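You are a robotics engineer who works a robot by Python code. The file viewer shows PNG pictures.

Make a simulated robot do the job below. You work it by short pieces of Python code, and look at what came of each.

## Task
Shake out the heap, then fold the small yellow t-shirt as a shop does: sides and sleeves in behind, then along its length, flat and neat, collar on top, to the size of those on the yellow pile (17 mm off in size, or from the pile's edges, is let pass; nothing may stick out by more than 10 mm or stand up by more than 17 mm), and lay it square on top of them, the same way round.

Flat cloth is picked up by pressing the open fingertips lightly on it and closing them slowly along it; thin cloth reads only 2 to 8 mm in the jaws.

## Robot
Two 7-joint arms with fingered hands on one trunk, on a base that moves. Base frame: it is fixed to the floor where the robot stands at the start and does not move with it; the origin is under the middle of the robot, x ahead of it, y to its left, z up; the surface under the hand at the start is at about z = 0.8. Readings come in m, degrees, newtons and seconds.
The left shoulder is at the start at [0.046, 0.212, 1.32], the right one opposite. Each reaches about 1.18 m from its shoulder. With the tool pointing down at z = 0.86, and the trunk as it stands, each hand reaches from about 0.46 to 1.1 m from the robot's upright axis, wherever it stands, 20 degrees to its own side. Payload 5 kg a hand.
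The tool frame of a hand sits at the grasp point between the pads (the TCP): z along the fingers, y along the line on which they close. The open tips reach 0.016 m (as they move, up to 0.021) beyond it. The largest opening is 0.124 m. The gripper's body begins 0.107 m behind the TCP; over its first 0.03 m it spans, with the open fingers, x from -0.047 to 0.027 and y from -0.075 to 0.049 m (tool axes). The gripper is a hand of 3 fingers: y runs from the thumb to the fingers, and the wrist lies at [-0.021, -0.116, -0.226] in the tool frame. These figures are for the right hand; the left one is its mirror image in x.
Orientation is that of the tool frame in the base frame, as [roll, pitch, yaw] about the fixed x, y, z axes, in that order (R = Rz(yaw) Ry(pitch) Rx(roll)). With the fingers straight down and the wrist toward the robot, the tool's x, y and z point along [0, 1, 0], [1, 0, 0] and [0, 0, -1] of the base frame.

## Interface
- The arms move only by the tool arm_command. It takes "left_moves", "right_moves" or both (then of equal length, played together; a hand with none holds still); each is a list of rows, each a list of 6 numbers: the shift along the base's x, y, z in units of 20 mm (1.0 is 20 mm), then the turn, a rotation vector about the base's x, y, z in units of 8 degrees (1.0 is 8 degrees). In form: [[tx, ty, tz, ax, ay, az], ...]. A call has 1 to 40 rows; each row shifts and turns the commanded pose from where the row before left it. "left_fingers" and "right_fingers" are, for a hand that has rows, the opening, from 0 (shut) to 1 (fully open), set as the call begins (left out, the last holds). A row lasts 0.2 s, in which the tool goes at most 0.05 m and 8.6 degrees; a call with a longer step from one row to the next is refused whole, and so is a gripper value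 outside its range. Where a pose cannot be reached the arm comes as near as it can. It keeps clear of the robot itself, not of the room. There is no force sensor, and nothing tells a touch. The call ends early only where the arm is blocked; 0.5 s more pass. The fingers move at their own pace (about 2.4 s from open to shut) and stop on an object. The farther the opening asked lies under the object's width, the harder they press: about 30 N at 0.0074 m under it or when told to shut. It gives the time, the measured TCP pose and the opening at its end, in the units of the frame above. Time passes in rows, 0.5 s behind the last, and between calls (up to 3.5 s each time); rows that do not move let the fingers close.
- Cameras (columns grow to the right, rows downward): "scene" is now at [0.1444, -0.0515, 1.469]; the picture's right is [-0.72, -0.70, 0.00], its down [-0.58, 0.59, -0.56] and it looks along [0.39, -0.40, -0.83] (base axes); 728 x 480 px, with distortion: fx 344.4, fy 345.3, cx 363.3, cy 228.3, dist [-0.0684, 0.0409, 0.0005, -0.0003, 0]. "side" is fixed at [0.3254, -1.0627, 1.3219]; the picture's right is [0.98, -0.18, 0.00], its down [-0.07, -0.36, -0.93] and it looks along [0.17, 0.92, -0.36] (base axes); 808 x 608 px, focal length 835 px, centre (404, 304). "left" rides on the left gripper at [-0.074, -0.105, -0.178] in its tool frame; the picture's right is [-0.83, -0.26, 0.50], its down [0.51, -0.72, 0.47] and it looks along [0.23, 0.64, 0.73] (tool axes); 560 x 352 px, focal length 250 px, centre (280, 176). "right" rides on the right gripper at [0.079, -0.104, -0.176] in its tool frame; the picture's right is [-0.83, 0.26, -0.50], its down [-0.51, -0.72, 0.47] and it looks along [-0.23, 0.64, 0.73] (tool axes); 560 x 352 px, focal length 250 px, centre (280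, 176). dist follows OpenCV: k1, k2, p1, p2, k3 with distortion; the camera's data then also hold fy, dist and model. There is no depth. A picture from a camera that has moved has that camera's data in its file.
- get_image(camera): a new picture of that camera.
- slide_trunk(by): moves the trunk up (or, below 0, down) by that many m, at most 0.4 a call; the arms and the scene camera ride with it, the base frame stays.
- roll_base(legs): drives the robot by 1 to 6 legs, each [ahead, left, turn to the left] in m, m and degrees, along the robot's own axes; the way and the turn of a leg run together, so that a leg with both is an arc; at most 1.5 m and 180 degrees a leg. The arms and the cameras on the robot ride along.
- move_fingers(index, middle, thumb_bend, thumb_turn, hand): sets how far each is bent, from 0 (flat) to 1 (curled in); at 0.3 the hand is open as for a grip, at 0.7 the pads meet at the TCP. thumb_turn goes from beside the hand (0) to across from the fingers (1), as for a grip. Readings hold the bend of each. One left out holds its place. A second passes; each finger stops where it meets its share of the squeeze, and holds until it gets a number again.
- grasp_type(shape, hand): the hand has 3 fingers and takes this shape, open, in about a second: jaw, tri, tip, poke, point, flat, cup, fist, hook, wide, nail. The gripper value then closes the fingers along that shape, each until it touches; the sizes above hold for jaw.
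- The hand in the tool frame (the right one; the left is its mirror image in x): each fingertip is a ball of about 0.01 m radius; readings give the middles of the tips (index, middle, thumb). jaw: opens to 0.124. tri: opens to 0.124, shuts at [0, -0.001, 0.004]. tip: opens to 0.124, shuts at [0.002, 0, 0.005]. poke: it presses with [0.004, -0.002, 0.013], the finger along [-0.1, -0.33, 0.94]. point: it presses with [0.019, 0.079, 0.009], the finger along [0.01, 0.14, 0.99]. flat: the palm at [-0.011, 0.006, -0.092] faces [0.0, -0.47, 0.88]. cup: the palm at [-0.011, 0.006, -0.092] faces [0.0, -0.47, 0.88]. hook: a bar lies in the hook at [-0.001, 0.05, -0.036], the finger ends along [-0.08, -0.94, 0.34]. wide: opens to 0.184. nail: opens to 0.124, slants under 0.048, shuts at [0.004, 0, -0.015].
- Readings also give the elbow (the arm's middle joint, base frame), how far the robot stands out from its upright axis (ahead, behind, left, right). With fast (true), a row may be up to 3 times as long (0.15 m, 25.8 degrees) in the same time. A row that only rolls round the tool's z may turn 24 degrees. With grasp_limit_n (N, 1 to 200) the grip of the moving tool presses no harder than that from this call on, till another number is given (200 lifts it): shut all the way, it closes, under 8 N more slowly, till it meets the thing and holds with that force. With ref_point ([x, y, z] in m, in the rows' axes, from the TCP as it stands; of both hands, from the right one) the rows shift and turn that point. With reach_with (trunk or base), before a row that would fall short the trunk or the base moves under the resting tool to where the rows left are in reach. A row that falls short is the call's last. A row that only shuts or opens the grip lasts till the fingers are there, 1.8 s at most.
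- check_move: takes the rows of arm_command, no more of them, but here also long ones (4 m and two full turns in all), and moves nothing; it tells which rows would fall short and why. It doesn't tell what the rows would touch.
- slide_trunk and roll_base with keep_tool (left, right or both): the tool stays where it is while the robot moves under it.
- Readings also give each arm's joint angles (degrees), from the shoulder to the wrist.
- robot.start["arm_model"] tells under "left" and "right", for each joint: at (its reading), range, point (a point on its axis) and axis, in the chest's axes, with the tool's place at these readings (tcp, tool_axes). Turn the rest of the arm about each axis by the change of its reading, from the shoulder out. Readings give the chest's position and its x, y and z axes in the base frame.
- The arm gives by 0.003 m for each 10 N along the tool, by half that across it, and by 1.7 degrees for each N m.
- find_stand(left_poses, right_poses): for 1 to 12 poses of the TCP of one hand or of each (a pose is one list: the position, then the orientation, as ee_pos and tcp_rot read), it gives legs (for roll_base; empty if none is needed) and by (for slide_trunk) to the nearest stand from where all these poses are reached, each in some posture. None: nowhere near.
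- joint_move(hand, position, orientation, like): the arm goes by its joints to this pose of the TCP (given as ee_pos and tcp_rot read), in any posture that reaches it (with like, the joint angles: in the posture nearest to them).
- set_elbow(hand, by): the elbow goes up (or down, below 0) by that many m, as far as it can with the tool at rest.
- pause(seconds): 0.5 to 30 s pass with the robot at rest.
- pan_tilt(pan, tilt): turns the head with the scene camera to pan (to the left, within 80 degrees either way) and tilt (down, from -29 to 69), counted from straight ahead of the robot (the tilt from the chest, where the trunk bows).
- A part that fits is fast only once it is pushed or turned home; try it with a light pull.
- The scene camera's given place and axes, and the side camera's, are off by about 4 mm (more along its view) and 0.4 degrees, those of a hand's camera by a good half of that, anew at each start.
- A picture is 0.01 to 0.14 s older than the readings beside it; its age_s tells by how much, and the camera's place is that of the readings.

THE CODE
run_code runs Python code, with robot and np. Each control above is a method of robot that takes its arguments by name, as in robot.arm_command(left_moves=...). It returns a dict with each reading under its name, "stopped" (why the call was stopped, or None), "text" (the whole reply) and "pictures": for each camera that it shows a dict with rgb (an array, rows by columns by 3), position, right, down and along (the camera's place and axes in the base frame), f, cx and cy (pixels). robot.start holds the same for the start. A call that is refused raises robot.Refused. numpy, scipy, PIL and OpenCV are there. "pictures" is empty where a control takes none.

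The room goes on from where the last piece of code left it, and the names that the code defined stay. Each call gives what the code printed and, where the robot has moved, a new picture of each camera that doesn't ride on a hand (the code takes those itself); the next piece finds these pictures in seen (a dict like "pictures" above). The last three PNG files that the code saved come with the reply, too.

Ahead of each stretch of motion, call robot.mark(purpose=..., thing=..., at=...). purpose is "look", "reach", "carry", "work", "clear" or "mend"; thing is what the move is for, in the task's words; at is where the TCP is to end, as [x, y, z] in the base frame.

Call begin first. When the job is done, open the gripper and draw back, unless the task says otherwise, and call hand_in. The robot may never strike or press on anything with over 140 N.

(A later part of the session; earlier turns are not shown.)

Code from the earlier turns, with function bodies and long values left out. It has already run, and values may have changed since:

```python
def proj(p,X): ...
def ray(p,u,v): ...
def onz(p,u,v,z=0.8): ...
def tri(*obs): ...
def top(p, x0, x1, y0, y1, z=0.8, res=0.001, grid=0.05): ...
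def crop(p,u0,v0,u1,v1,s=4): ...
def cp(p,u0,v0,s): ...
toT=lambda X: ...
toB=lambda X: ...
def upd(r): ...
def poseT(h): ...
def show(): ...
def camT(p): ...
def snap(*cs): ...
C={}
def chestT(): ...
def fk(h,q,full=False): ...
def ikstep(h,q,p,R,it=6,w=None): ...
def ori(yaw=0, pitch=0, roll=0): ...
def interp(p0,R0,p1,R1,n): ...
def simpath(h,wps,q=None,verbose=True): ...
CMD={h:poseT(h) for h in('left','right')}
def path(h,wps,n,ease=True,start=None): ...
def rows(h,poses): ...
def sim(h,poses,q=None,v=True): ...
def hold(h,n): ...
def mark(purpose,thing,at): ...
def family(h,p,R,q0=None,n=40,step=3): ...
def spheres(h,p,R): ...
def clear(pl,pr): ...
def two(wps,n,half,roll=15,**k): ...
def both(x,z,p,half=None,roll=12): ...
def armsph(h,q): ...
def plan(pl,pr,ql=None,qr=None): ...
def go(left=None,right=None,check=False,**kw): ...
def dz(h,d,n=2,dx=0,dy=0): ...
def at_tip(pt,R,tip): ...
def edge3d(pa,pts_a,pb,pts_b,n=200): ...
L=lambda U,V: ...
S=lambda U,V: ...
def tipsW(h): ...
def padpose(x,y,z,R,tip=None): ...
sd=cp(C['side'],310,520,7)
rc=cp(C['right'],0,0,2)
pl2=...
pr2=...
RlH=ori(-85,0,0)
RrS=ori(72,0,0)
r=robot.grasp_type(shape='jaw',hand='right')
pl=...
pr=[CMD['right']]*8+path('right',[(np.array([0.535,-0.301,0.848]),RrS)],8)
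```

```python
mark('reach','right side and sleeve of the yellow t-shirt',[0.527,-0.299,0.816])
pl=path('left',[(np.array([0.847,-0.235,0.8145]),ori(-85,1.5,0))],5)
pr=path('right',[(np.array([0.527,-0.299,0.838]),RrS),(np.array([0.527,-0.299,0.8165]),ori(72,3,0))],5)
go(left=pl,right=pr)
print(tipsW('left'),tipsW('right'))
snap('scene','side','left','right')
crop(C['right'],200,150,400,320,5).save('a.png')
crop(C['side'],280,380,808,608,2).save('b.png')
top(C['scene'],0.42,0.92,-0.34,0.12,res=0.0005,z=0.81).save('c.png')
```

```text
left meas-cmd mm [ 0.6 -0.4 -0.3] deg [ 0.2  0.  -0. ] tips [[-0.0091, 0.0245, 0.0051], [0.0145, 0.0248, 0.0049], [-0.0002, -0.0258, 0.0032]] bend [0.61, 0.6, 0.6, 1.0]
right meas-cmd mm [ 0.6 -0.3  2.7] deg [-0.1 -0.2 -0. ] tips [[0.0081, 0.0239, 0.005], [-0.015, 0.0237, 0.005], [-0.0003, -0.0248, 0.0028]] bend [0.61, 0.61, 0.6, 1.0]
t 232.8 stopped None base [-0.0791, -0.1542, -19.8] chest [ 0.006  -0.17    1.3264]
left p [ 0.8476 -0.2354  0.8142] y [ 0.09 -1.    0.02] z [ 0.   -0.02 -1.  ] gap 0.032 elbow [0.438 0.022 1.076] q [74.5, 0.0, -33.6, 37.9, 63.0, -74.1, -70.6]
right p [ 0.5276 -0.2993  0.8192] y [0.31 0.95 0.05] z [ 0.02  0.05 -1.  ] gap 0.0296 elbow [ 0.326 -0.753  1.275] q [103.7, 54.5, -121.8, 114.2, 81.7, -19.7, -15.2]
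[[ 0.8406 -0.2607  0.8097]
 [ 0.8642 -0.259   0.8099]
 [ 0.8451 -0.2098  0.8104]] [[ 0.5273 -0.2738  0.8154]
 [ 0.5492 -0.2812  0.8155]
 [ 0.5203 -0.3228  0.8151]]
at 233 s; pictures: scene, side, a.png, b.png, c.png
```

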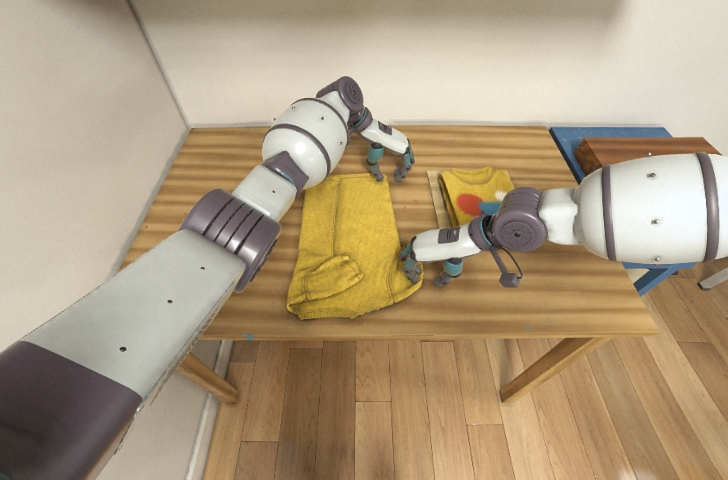

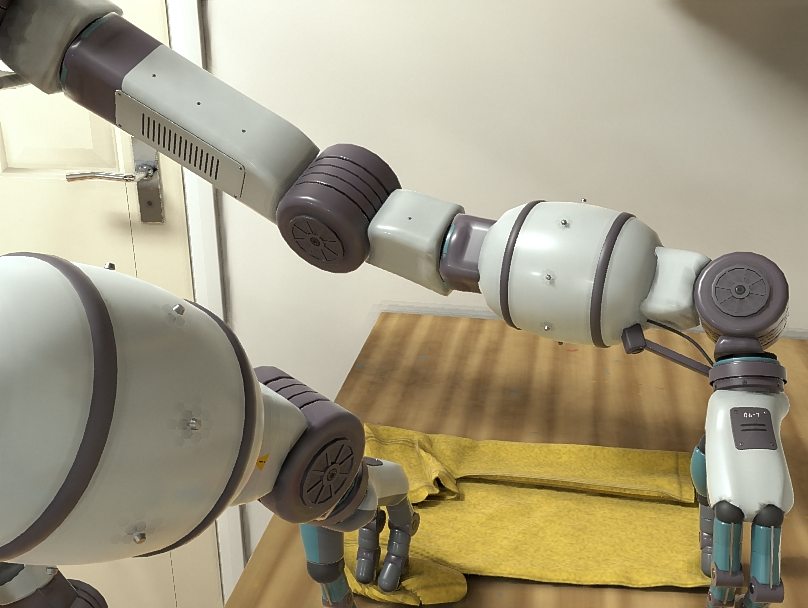

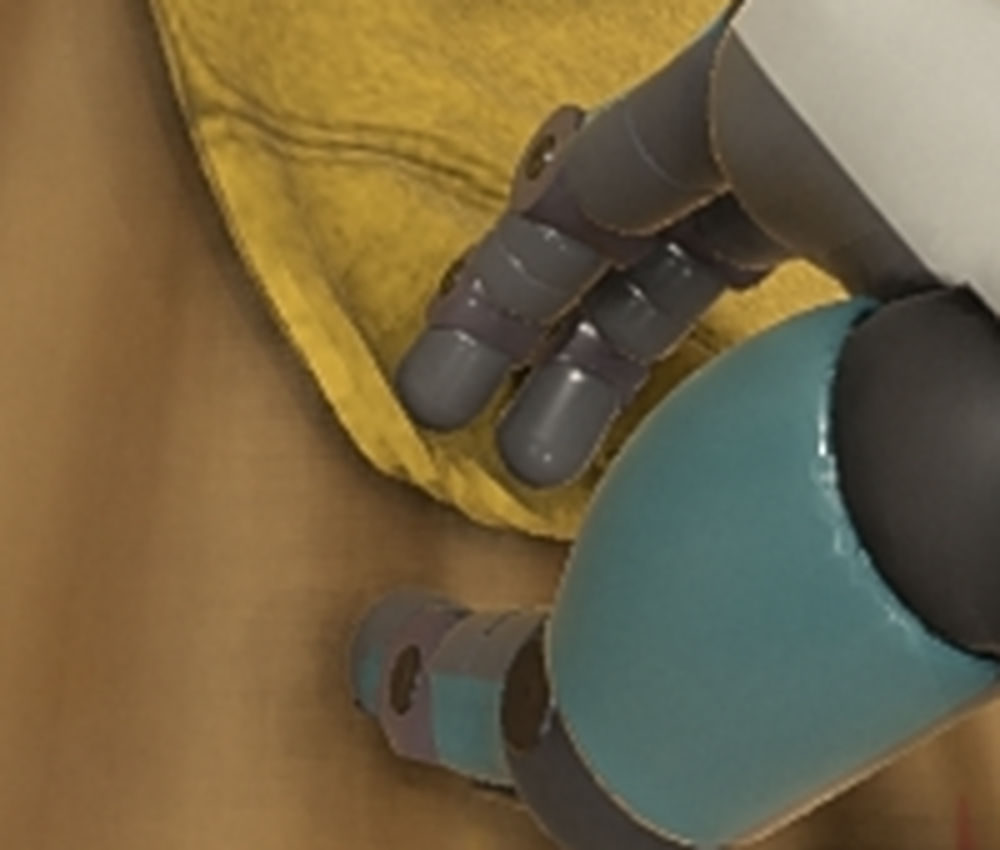

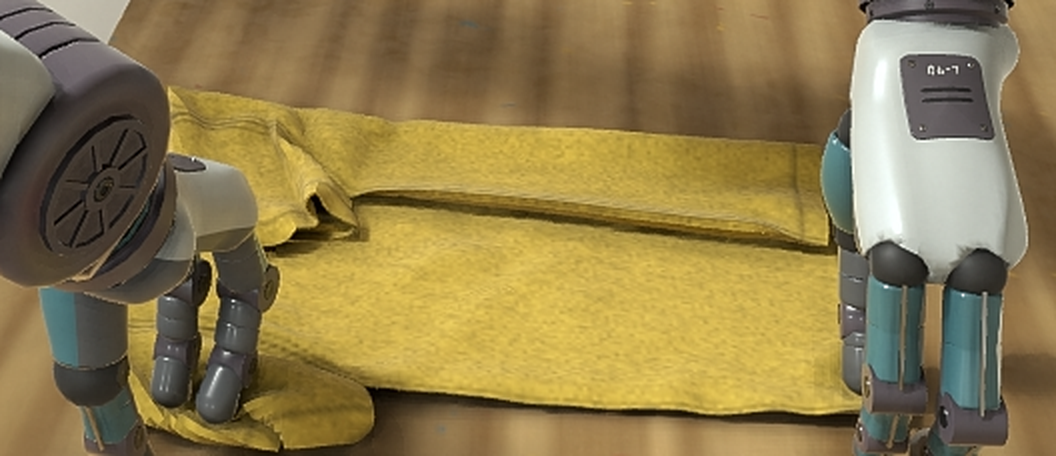

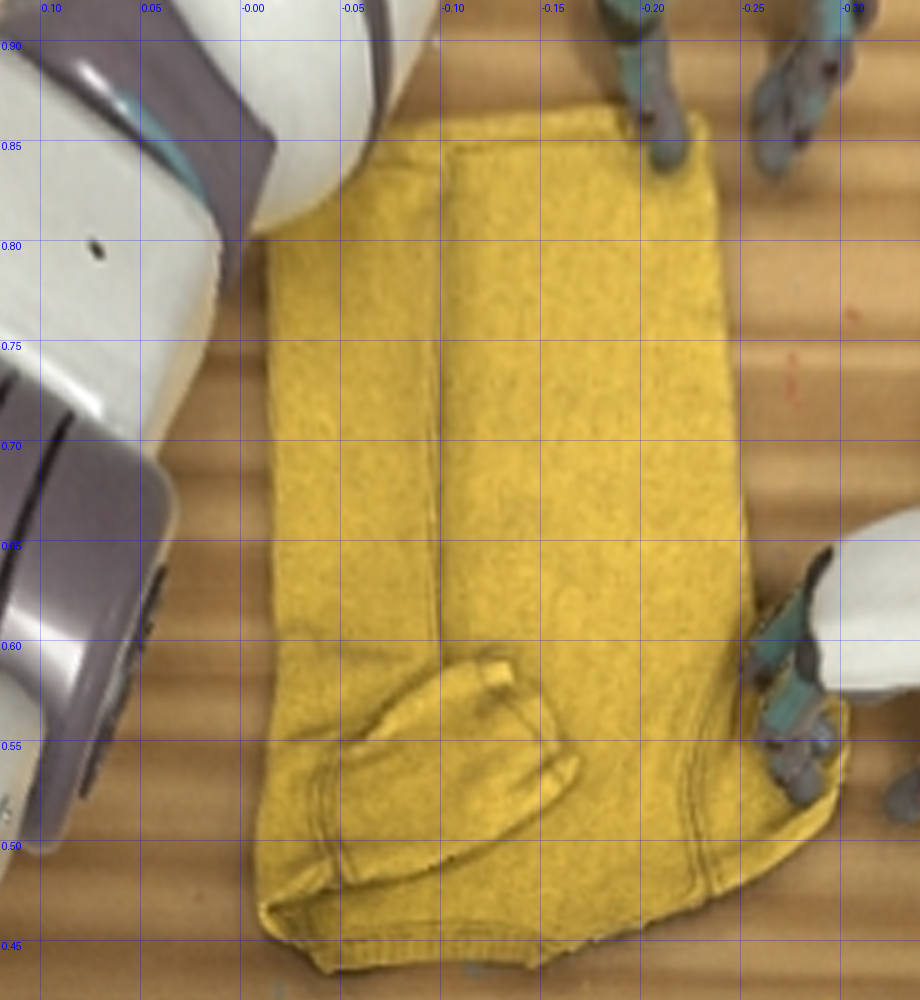

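```python
pl=path('left',[(np.array([0.846,-0.222,0.8133]),ori(-85,1.5,0))],3,ease=False); pl=pl+[pl[-1]]*2
pr=path('right',[(np.array([0.5305,-0.288,0.8185]),ori(72,3,0))],3,ease=False); pr=pr+[pr[-1]]*2
go(left=pl,right=pr,lf=0.0,rf=0.0)
print(tipsW('left'),tipsW('right'))
mark('work','right side and sleeve of the yellow t-shirt',[0.531,-0.262,0.86])
pl=path('left',[(np.array([0.846,-0.213,0.842]),ori(-85,3,0))],4)
pr=path('right',[(np.array([0.531,-0.268,0.862]),ori(76,0,0))],4)
go(left=pl,right=pr)
snap('scene','side','left','right')
crop(C['right'],100,50,460,352,3).save('a.png')
crop(C['side'],280,380,808,608,2).save('b.png')
top(C['scene'],0.42,0.92,-0.34,0.12,res=0.0005,z=0.81).save('c.png')
```

```text
left meas-cmd mm [1.  0.5 0.5] deg [ 0.2  0.  -0. ] tips [[-0.0092, 0.0098, 0.0045], [0.0147, 0.0074, 0.0048], [-0.0001, -0.0147, 0.0039]] bend [0.7, 0.7, 0.68, 1.0]
right meas-cmd mm [0.3 0.7 0.6] deg [ 0.2 -0.3  0. ] tips [[0.0075, 0.008, 0.0052], [-0.0148, 0.0055, 0.0057], [0.0001, -0.0128, 0.0033]] bend [0.7, 0.71, 0.68, 1.0]
t 234.3 stopped None base [-0.0791, -0.1541, -19.8] chest [ 0.0061 -0.1696  1.3263]
left p [ 0.847  -0.2215  0.8138] y [ 0.09 -1.    0.02] z [ 0.   -0.02 -1.  ] gap 0.0013 elbow [0.436 0.032 1.072] q [73.9, 1.1, -33.3, 39.3, 63.2, -74.8, -70.7]
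right p [ 0.5308 -0.2873  0.8191] y [0.31 0.95 0.06] z [ 0.02  0.05 -1.  ] gap 0.0 elbow [ 0.333 -0.748  1.272] q [103.1, 53.4, -121.1, 113.9, 80.2, -19.7, -13.2]
[[ 0.8387 -0.2321  0.8095]
 [ 0.8623 -0.2277  0.8092]
 [ 0.8456 -0.2069  0.8096]] [[ 0.5262 -0.2771  0.8143]
 [ 0.5467 -0.2863  0.8138]
 [ 0.5268 -0.2992  0.8151]]
left meas-cmd mm [ 0.6 -0.2 -1. ] deg [0.2 0.1 0.1] tips [[-0.0071, 0.005, 0.0052], [0.0181, 0.001, 0.004], [0.001, -0.0079, 0.0035]] bend [0.7, 0.72, 0.7, 1.0]
right meas-cmd mm [ 0.1 -0.1 -1.1] deg [ 0.1 -0.2  0. ] tips [[0.0088, 0.0055, 0.006], [-0.0157, 0.0052, 0.0051], [-0.001, -0.0071, 0.0039]] bend [0.7, 0.71, 0.7, 1.0]
t 235.9 stopped None base [-0.0791, -0.1541, -19.8] chest [ 0.0065 -0.1698  1.327 ]
left p [ 0.8466 -0.2132  0.841 ] y [ 0.09 -0.99  0.05] z [ 0.   -0.05 -1.  ] gap 0.0 elbow [0.434 0.047 1.069] q [73.3, 2.8, -32.2, 43.8, 64.1, -77.1, -68.8]
right p [ 0.5311 -0.2681  0.8609] y [0.24 0.97 0.  ] z [ 0.  0. -1.] gap 0.0 elbow [ 0.35  -0.735  1.298] q [107.6, 51.1, -120.4, 115.8, 84.6, -25.9, -14.9]
at 238 s; pictures: scene, side, a.png, b.png, c.png
```

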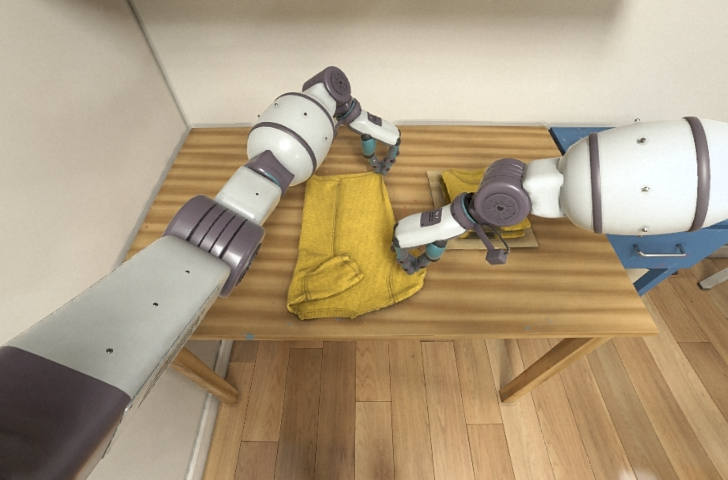

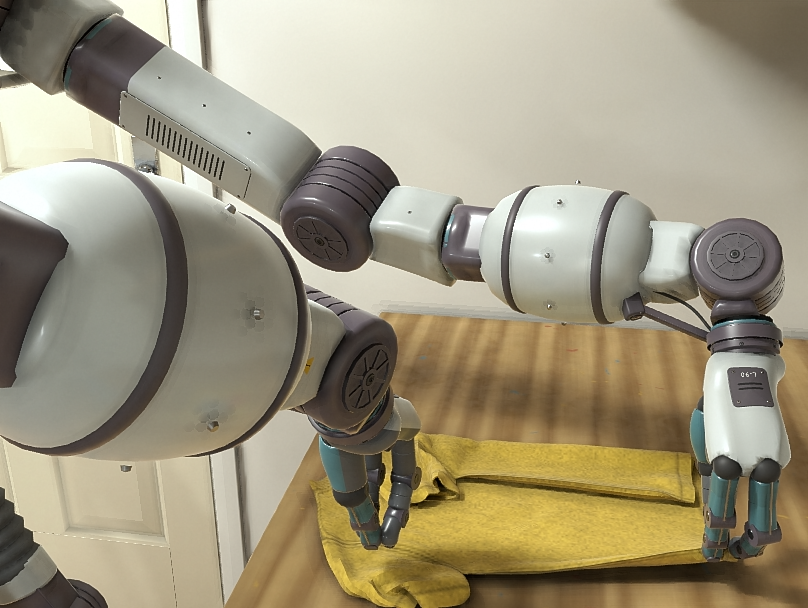

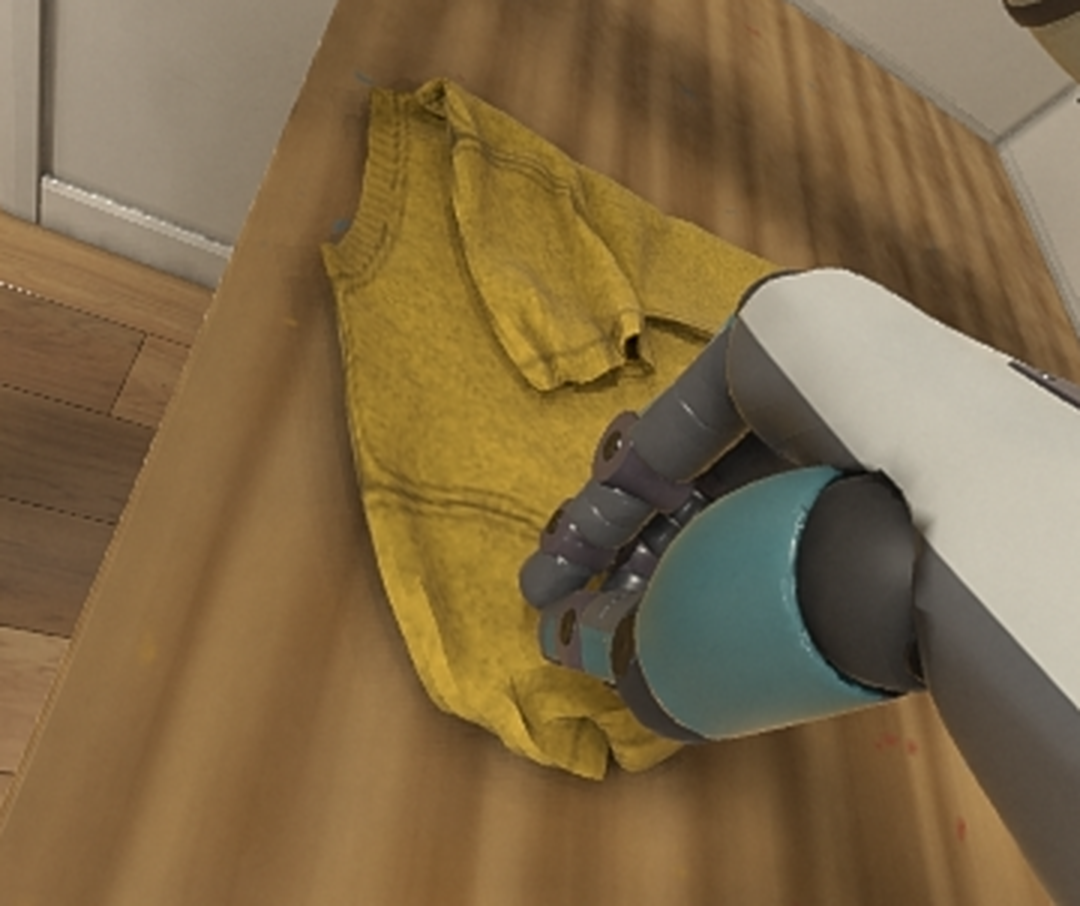

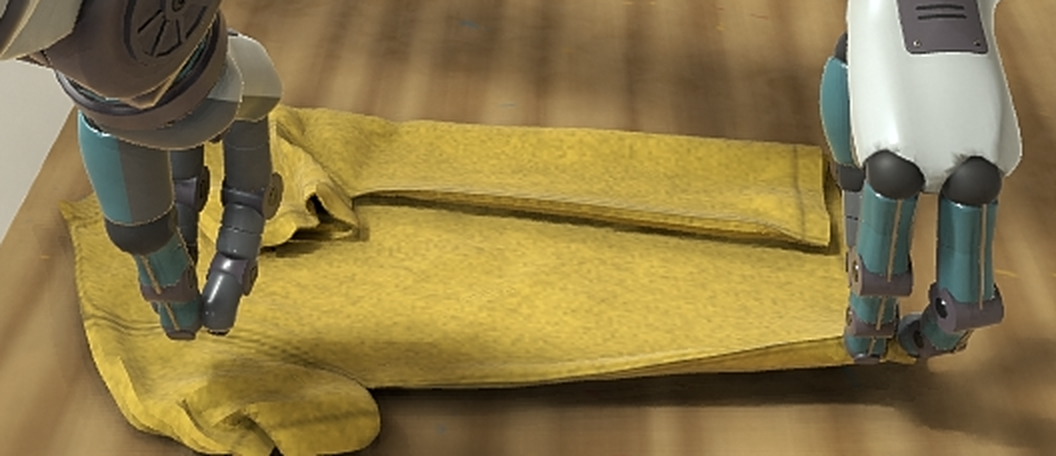

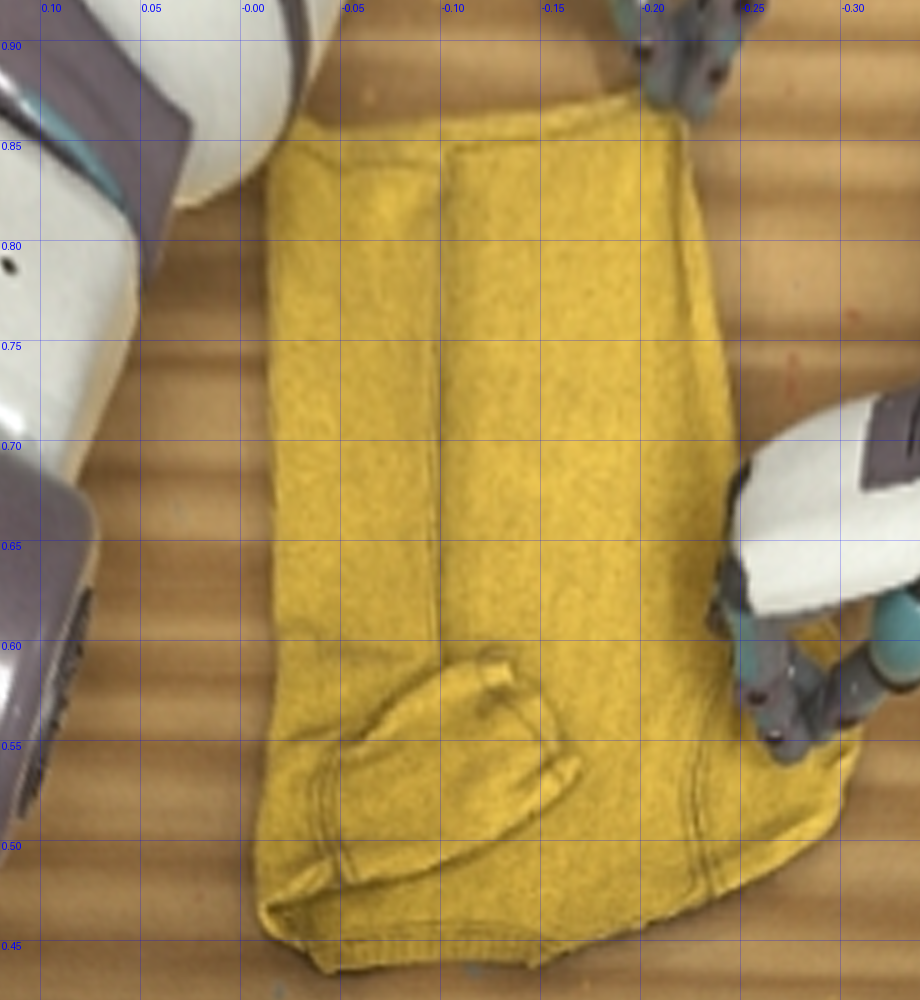

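```python
crop(C['right'],200,190,350,320,8).save('a.png')
crop(C['side'],310,528,480,608,7).save('b.png')
crop(C['scene'],380,255,440,315,14).save('c.png')
```

```text
at 238 s; pictures: a.png, b.png, c.png
```

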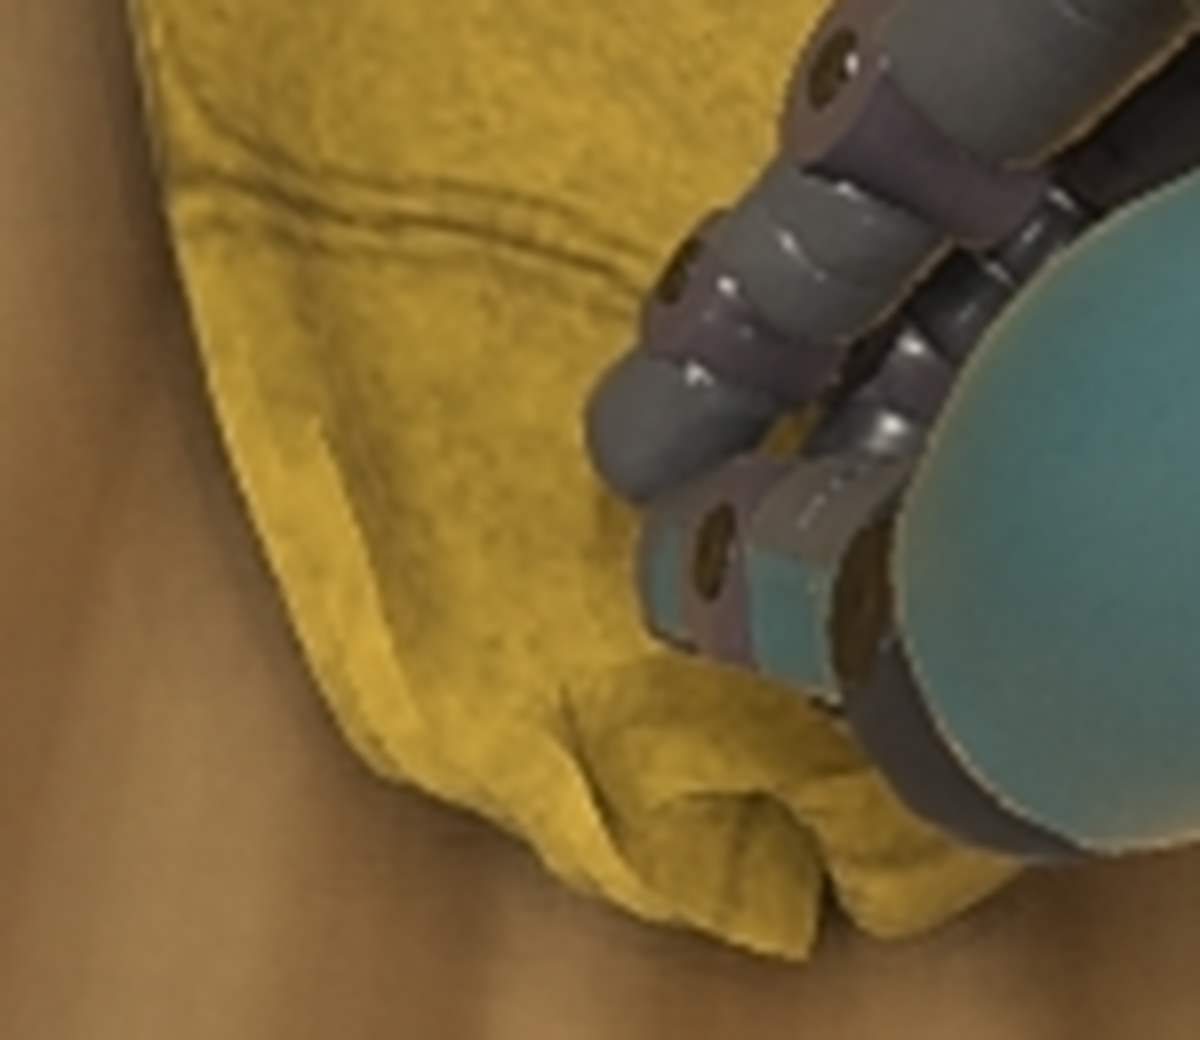

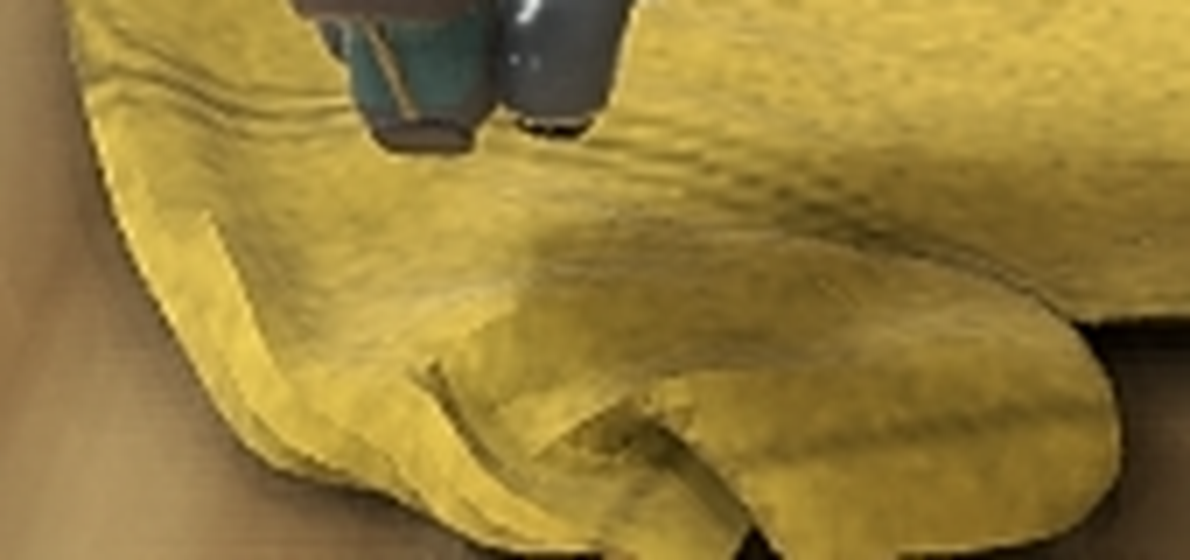

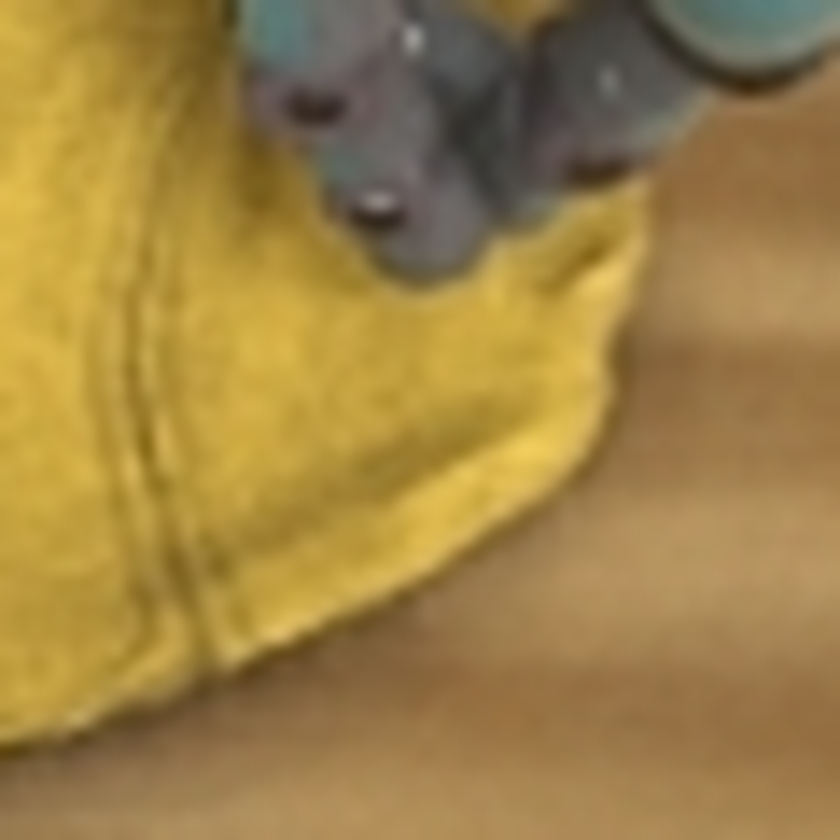

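```python
rc=cp(C['right'],200,190,8); sd=cp(C['side'],310,528,7); sc=cp(C['scene'],380,255,14)
print(tri(rc(390,770),sd(260,455),sc(605,420))[0].round(4),tri(rc(320,430),sd(205,215),sc(400,505))[0].round(4),tri(rc(170,195),sd(85,85),sc(220,665))[0].round(4))
RrS=ori(54,7,0)
mark('mend','right sleeve of the yellow t-shirt',[0.5115,-0.284,0.816])
pr=path('right',[(np.array([0.513,-0.283,0.848]),RrS),(np.array([0.5115,-0.284,0.816]),RrS)],8)
go(right=pr,rf=0.25)
print(tipsW('right'))
snap('scene','side','right')
crop(C['right'],200,150,400,320,5).save('a.png')
```

```text
[ 0.5143 -0.2968  0.8052] [ 0.4968 -0.2617  0.8132] [ 0.4726 -0.234   0.8101]
right meas-cmd mm [-1.  -0.3  5.2] deg [-0.1  0.2  0. ] tips [[0.0081, 0.0252, 0.0052], [-0.0163, 0.0251, 0.0046], [-0.0009, -0.0249, 0.0029]] bend [0.6, 0.6, 0.6, 1.0]
t 241.2 stopped None base [-0.0792, -0.1542, -19.8] chest [ 0.0043 -0.1699  1.3272]
left p [ 0.845  -0.2137  0.8414] y [ 0.09 -0.99  0.05] z [ 0.   -0.05 -1.  ] gap 0.0 elbow [0.434 0.046 1.069] q [73.3, 2.8, -32.2, 43.7, 64.1, -77.0, -68.9]
right p [ 0.5105 -0.2843  0.8212] y [0.58 0.8  0.12] z [ 0.07  0.1  -0.99] gap 0.0304 elbow [ 0.275 -0.777  1.214] q [87.6, 59.6, -106.3, 121.7, 37.4, -26.9, 32.8]
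[[ 0.519  -0.2588  0.819 ]
 [ 0.5386 -0.2733  0.8196]
 [ 0.4969 -0.3045  0.8154]]
at 243 s; pictures: scene, side, a.png
```

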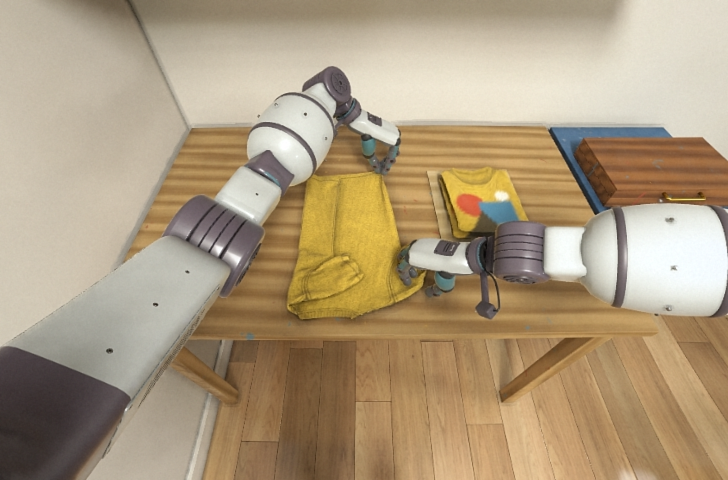

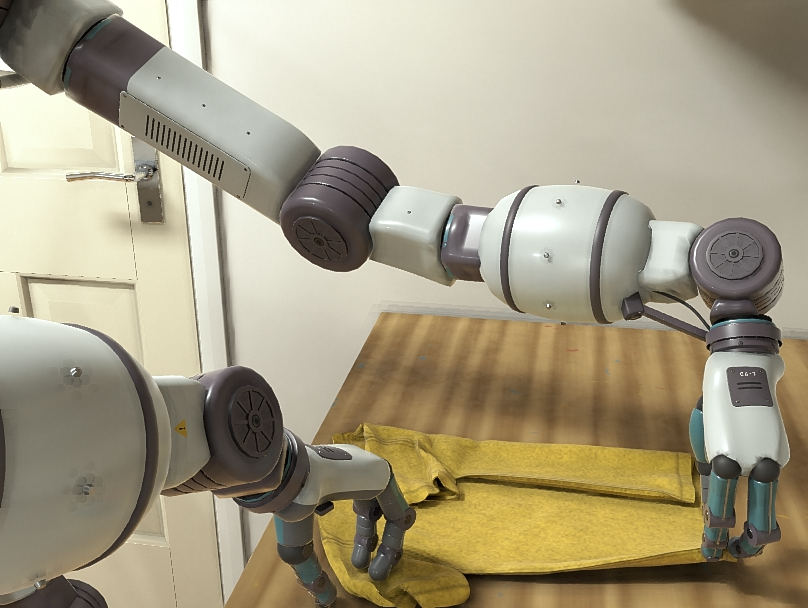

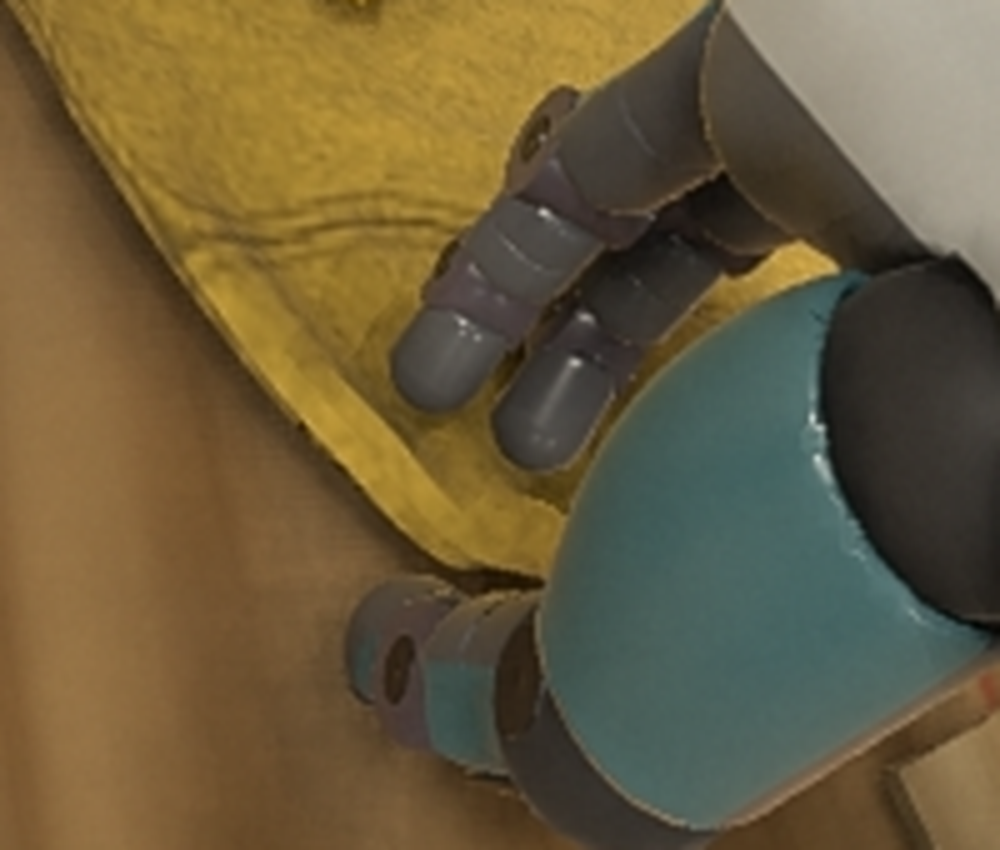

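```python
R2=ori(54,4.5,0)
go(right=path('right',[(np.array([0.5125,-0.2825,0.8188]),R2)],1))
pr=path('right',[(np.array([0.5155,-0.2785,0.8180]),R2)],3,ease=False); pr=pr+[pr[-1]]*2
go(right=pr,rf=0.0)
print(tipsW('right'))
mark('work','right side and sleeve of the yellow t-shirt',[0.518,-0.258,0.858])
pr=path('right',[(np.array([0.518,-0.258,0.858]),ori(62,0,0))],4)
go(right=pr)
snap('scene','side','left','right')
crop(C['right'],100,50,460,352,3).save('a.png')
crop(C['side'],280,380,808,608,2).save('b.png')
top(C['scene'],0.42,0.92,-0.34,0.12,res=0.0005,z=0.81).save('c.png')
```

```text
right meas-cmd mm [0.7 1.4 2.6] deg [-0.1  0.2  0.2] tips [[0.0081, 0.0252, 0.0052], [-0.0163, 0.0251, 0.0046], [-0.0001, -0.0274, 0.0054]] bend [0.6, 0.6, 0.62, 1.0]
t 247.9 stopped None base [-0.0791, -0.1541, -19.8] chest [ 0.0067 -0.1694  1.3267]
left p [ 0.8469 -0.213   0.8417] y [ 0.09 -0.99  0.05] z [ 0.   -0.05 -1.  ] gap 0.0 elbow [0.434 0.047 1.069] q [73.3, 2.8, -32.2, 43.9, 64.0, -77.1, -68.7]
right p [ 0.5132 -0.2811  0.8214] y [0.58 0.81 0.07] z [ 0.04  0.06 -1.  ] gap 0.0276 elbow [ 0.288 -0.77   1.219] q [89.6, 58.2, -107.4, 121.5, 40.5, -29.5, 31.6]
right meas-cmd mm [0.7 0.1 2.1] deg [ 0.  -0.   0.1] tips [[0.0089, 0.006, 0.0046], [-0.0157, 0.0046, 0.0049], [0.0, -0.0128, 0.0036]] bend [0.7, 0.71, 0.7, 1.0]
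t 249.7 stopped None base [-0.0791, -0.1541, -19.8] chest [ 0.006  -0.1698  1.3269]
left p [ 0.8462 -0.2131  0.8419] y [ 0.09 -0.99  0.05] z [ 0.   -0.05 -1.  ] gap 0.0 elbow [0.434 0.047 1.069] q [73.3, 2.8, -32.2, 43.8, 64.1, -77.1, -68.8]
right p [ 0.5162 -0.2784  0.8201] y [0.58 0.81 0.08] z [ 0.05  0.06 -1.  ] gap 0.0 elbow [ 0.29  -0.768  1.217] q [89.3, 57.8, -107.1, 121.0, 40.2, -29.4, 31.8]
[[ 0.5127 -0.268   0.816 ]
 [ 0.5319 -0.2836  0.8156]
 [ 0.5089 -0.2885  0.8155]]
right meas-cmd mm [-0.1 -0.1 -1.5] deg [ 0.   0.1 -0. ] tips [[0.0086, 0.0018, 0.0049], [-0.0163, 0.0009, 0.0036], [-0.0011, -0.0105, 0.0039]] bend [0.71, 0.72, 0.7, 1.0]
t 251.4 stopped None base [-0.0791, -0.1541, -19.8] chest [ 0.0069 -0.1699  1.3258]
left p [ 0.8466 -0.213   0.8416] y [ 0.09 -0.99  0.05] z [ 0.   -0.05 -1.  ] gap 0.0 elbow [0.435 0.047 1.068] q [73.4, 2.9, -32.2, 44.1, 64.0, -77.2, -68.6]
right p [ 0.5179 -0.2581  0.8565] y [ 0.47  0.88 -0.  ] z [-0.  0. -1.] gap 0.0 elbow [ 0.332 -0.746  1.263] q [100.9, 53.4, -113.7, 121.2, 56.9, -31.6, 19.5]
at 254 s; pictures: scene, side, a.png, b.png, c.png
```

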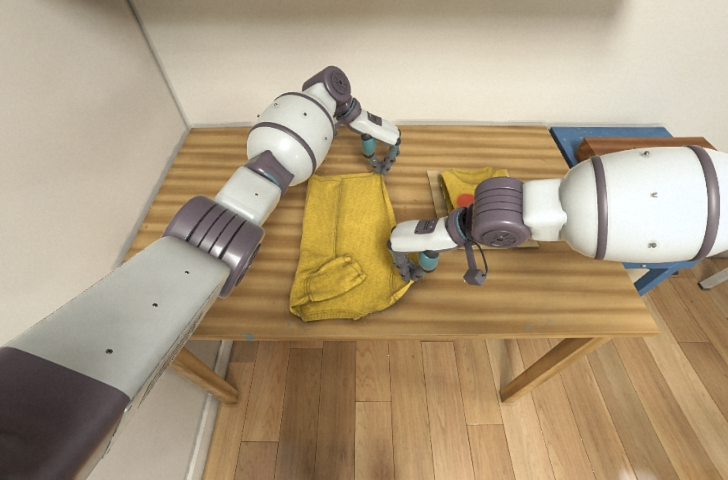

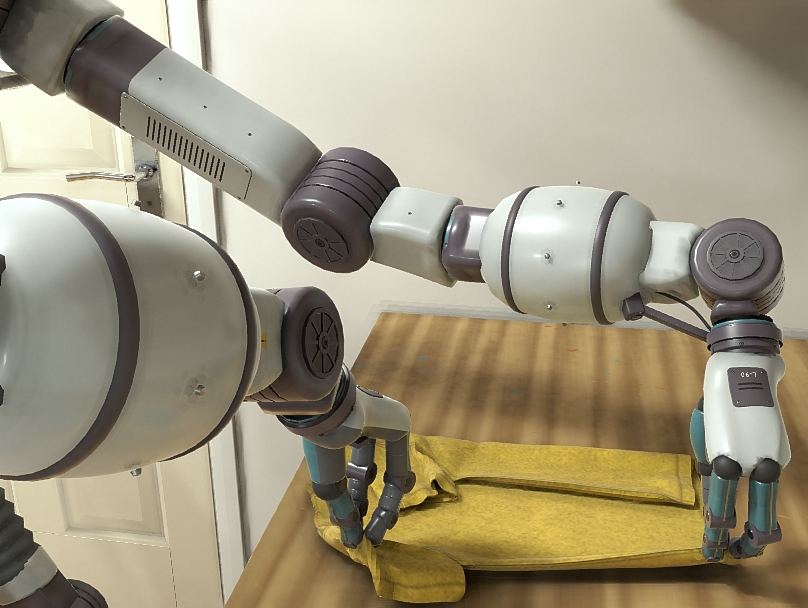

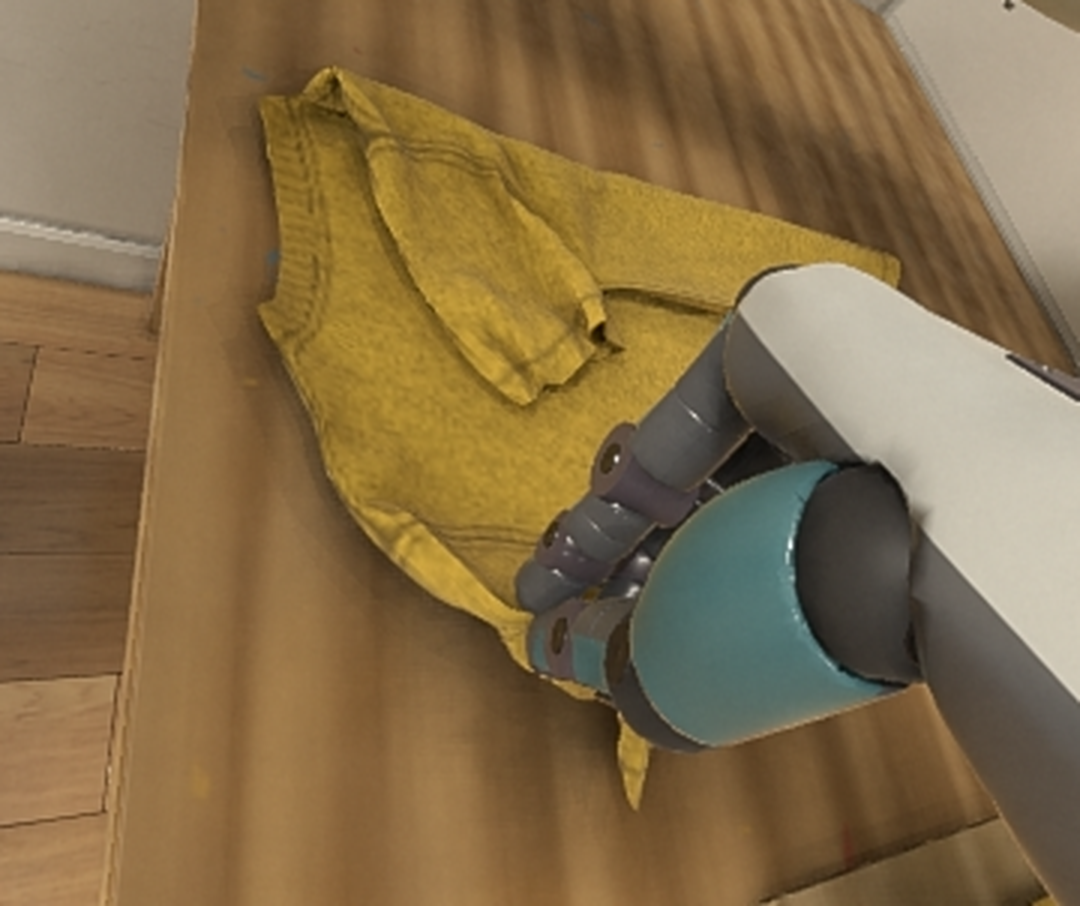

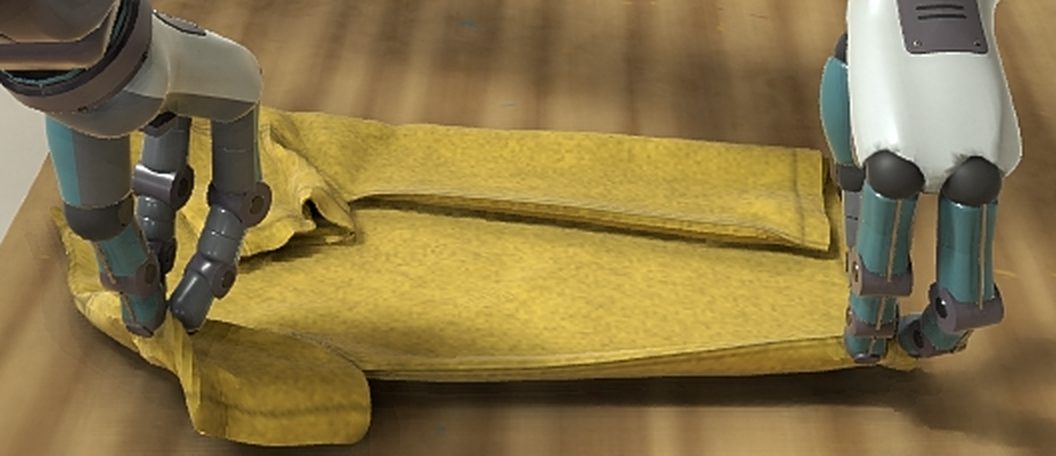

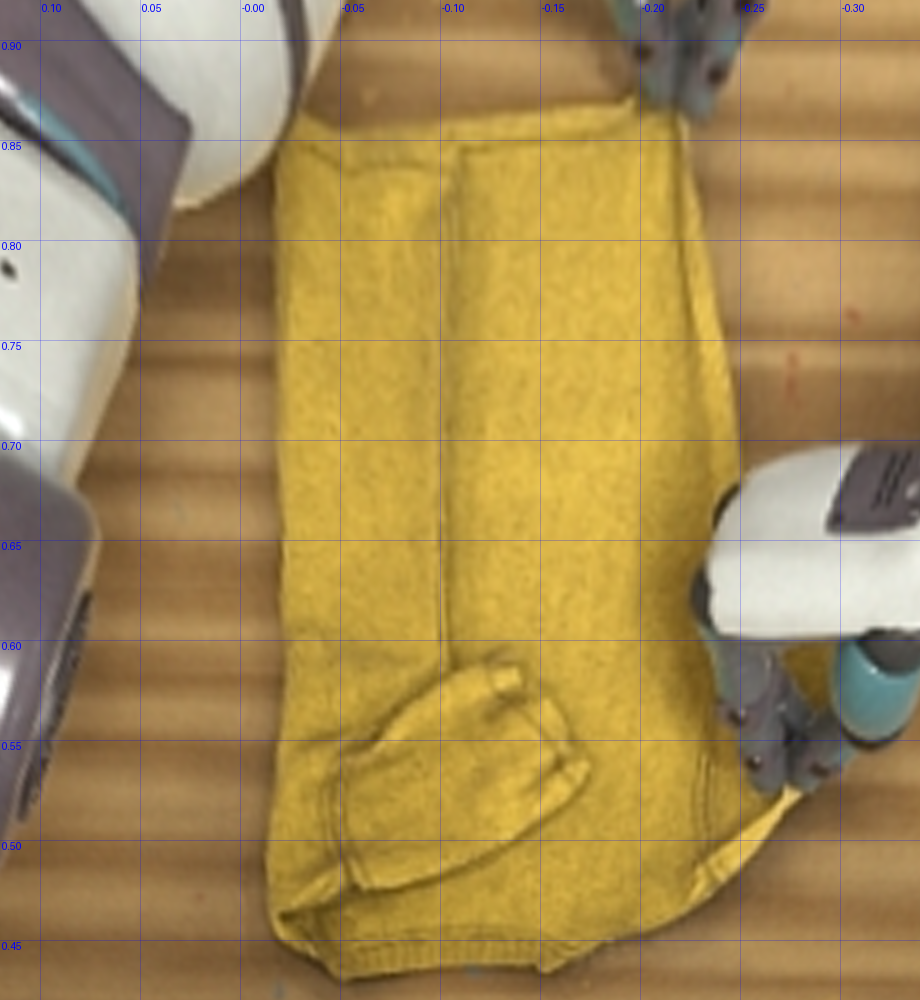

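```python
mark('work','right side and sleeve of the yellow t-shirt',[0.513,-0.125,0.858])
pl=path('left',[(np.array([0.846,-0.19,0.853]),ori(-86,10,0)),(np.array([0.845,-0.165,0.850]),ori(-87,18,0)),(np.array([0.845,-0.148,0.838]),ori(-88,24,0))],11)
pr=path('right',[(np.array([0.516,-0.215,0.884]),ori(74,-8,0)),(np.array([0.514,-0.165,0.882]),ori(87,-17,0)),(np.array([0.513,-0.125,0.858]),ori(98,-25,0))],11)
plan(pl,pr)
go(left=pl,right=pr)
snap('scene','side','left','right')
crop(C['right'],100,50,460,352,3).save('a.png')
crop(C['side'],280,380,808,608,2).save('b.png')
top(C['scene'],0.42,0.92,-0.34,0.12,res=0.0005,z=0.81).save('c.png')
```

```text
arm-arm 0.094  maxY 0.152 elbowY 0.087 table 0.099 under shelf z 1.14 err 0.0000 q6 -81 
   ql [ 71.   7. -20.  38.  81. -81. -88.] qr [ 111.   21. -119.  107.   86.  -51.  -12.] elbows [0.42 0.09 1.05] [ 0.49 -0.52  1.32]
left meas-cmd mm [ 1.5 -0.6 -0.6] deg [ 0.1  0.1 -0. ] tips [[-0.0071, 0.005, 0.0052], [0.0181, 0.001, 0.004], [0.001, -0.0079, 0.0035]] bend [0.7, 0.72, 0.7, 1.0]
right meas-cmd mm [-0.2  0.8 -0.6] deg [-0.1  0.2  0.1] tips [[0.0086, 0.0018, 0.0049], [-0.0157, 0.0025, 0.005], [-0.0007, -0.009, 0.004]] bend [0.71, 0.72, 0.7, 1.0]
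t 257.2 stopped None base [-0.0791, -0.1541, -19.8] chest [ 0.0068 -0.17    1.3261]
left p [ 0.8465 -0.1486  0.8374] y [ 0.03 -0.91  0.41] z [ 0.01 -0.4  -0.91] gap 0.0 elbow [0.422 0.085 1.054] q [70.7, 6.6, -19.4, 37.1, 80.2, -81.4, -88.5]
right p [ 0.5128 -0.1242  0.8574] y [-0.13  0.9  -0.42] z [ 0.06 -0.42 -0.91] gap 0.0 elbow [ 0.485 -0.523  1.311] q [109.6, 20.9, -117.7, 107.0, 85.3, -52.0, -12.0]
at 260 s; pictures: scene, side, a.png, b.png, c.png
```

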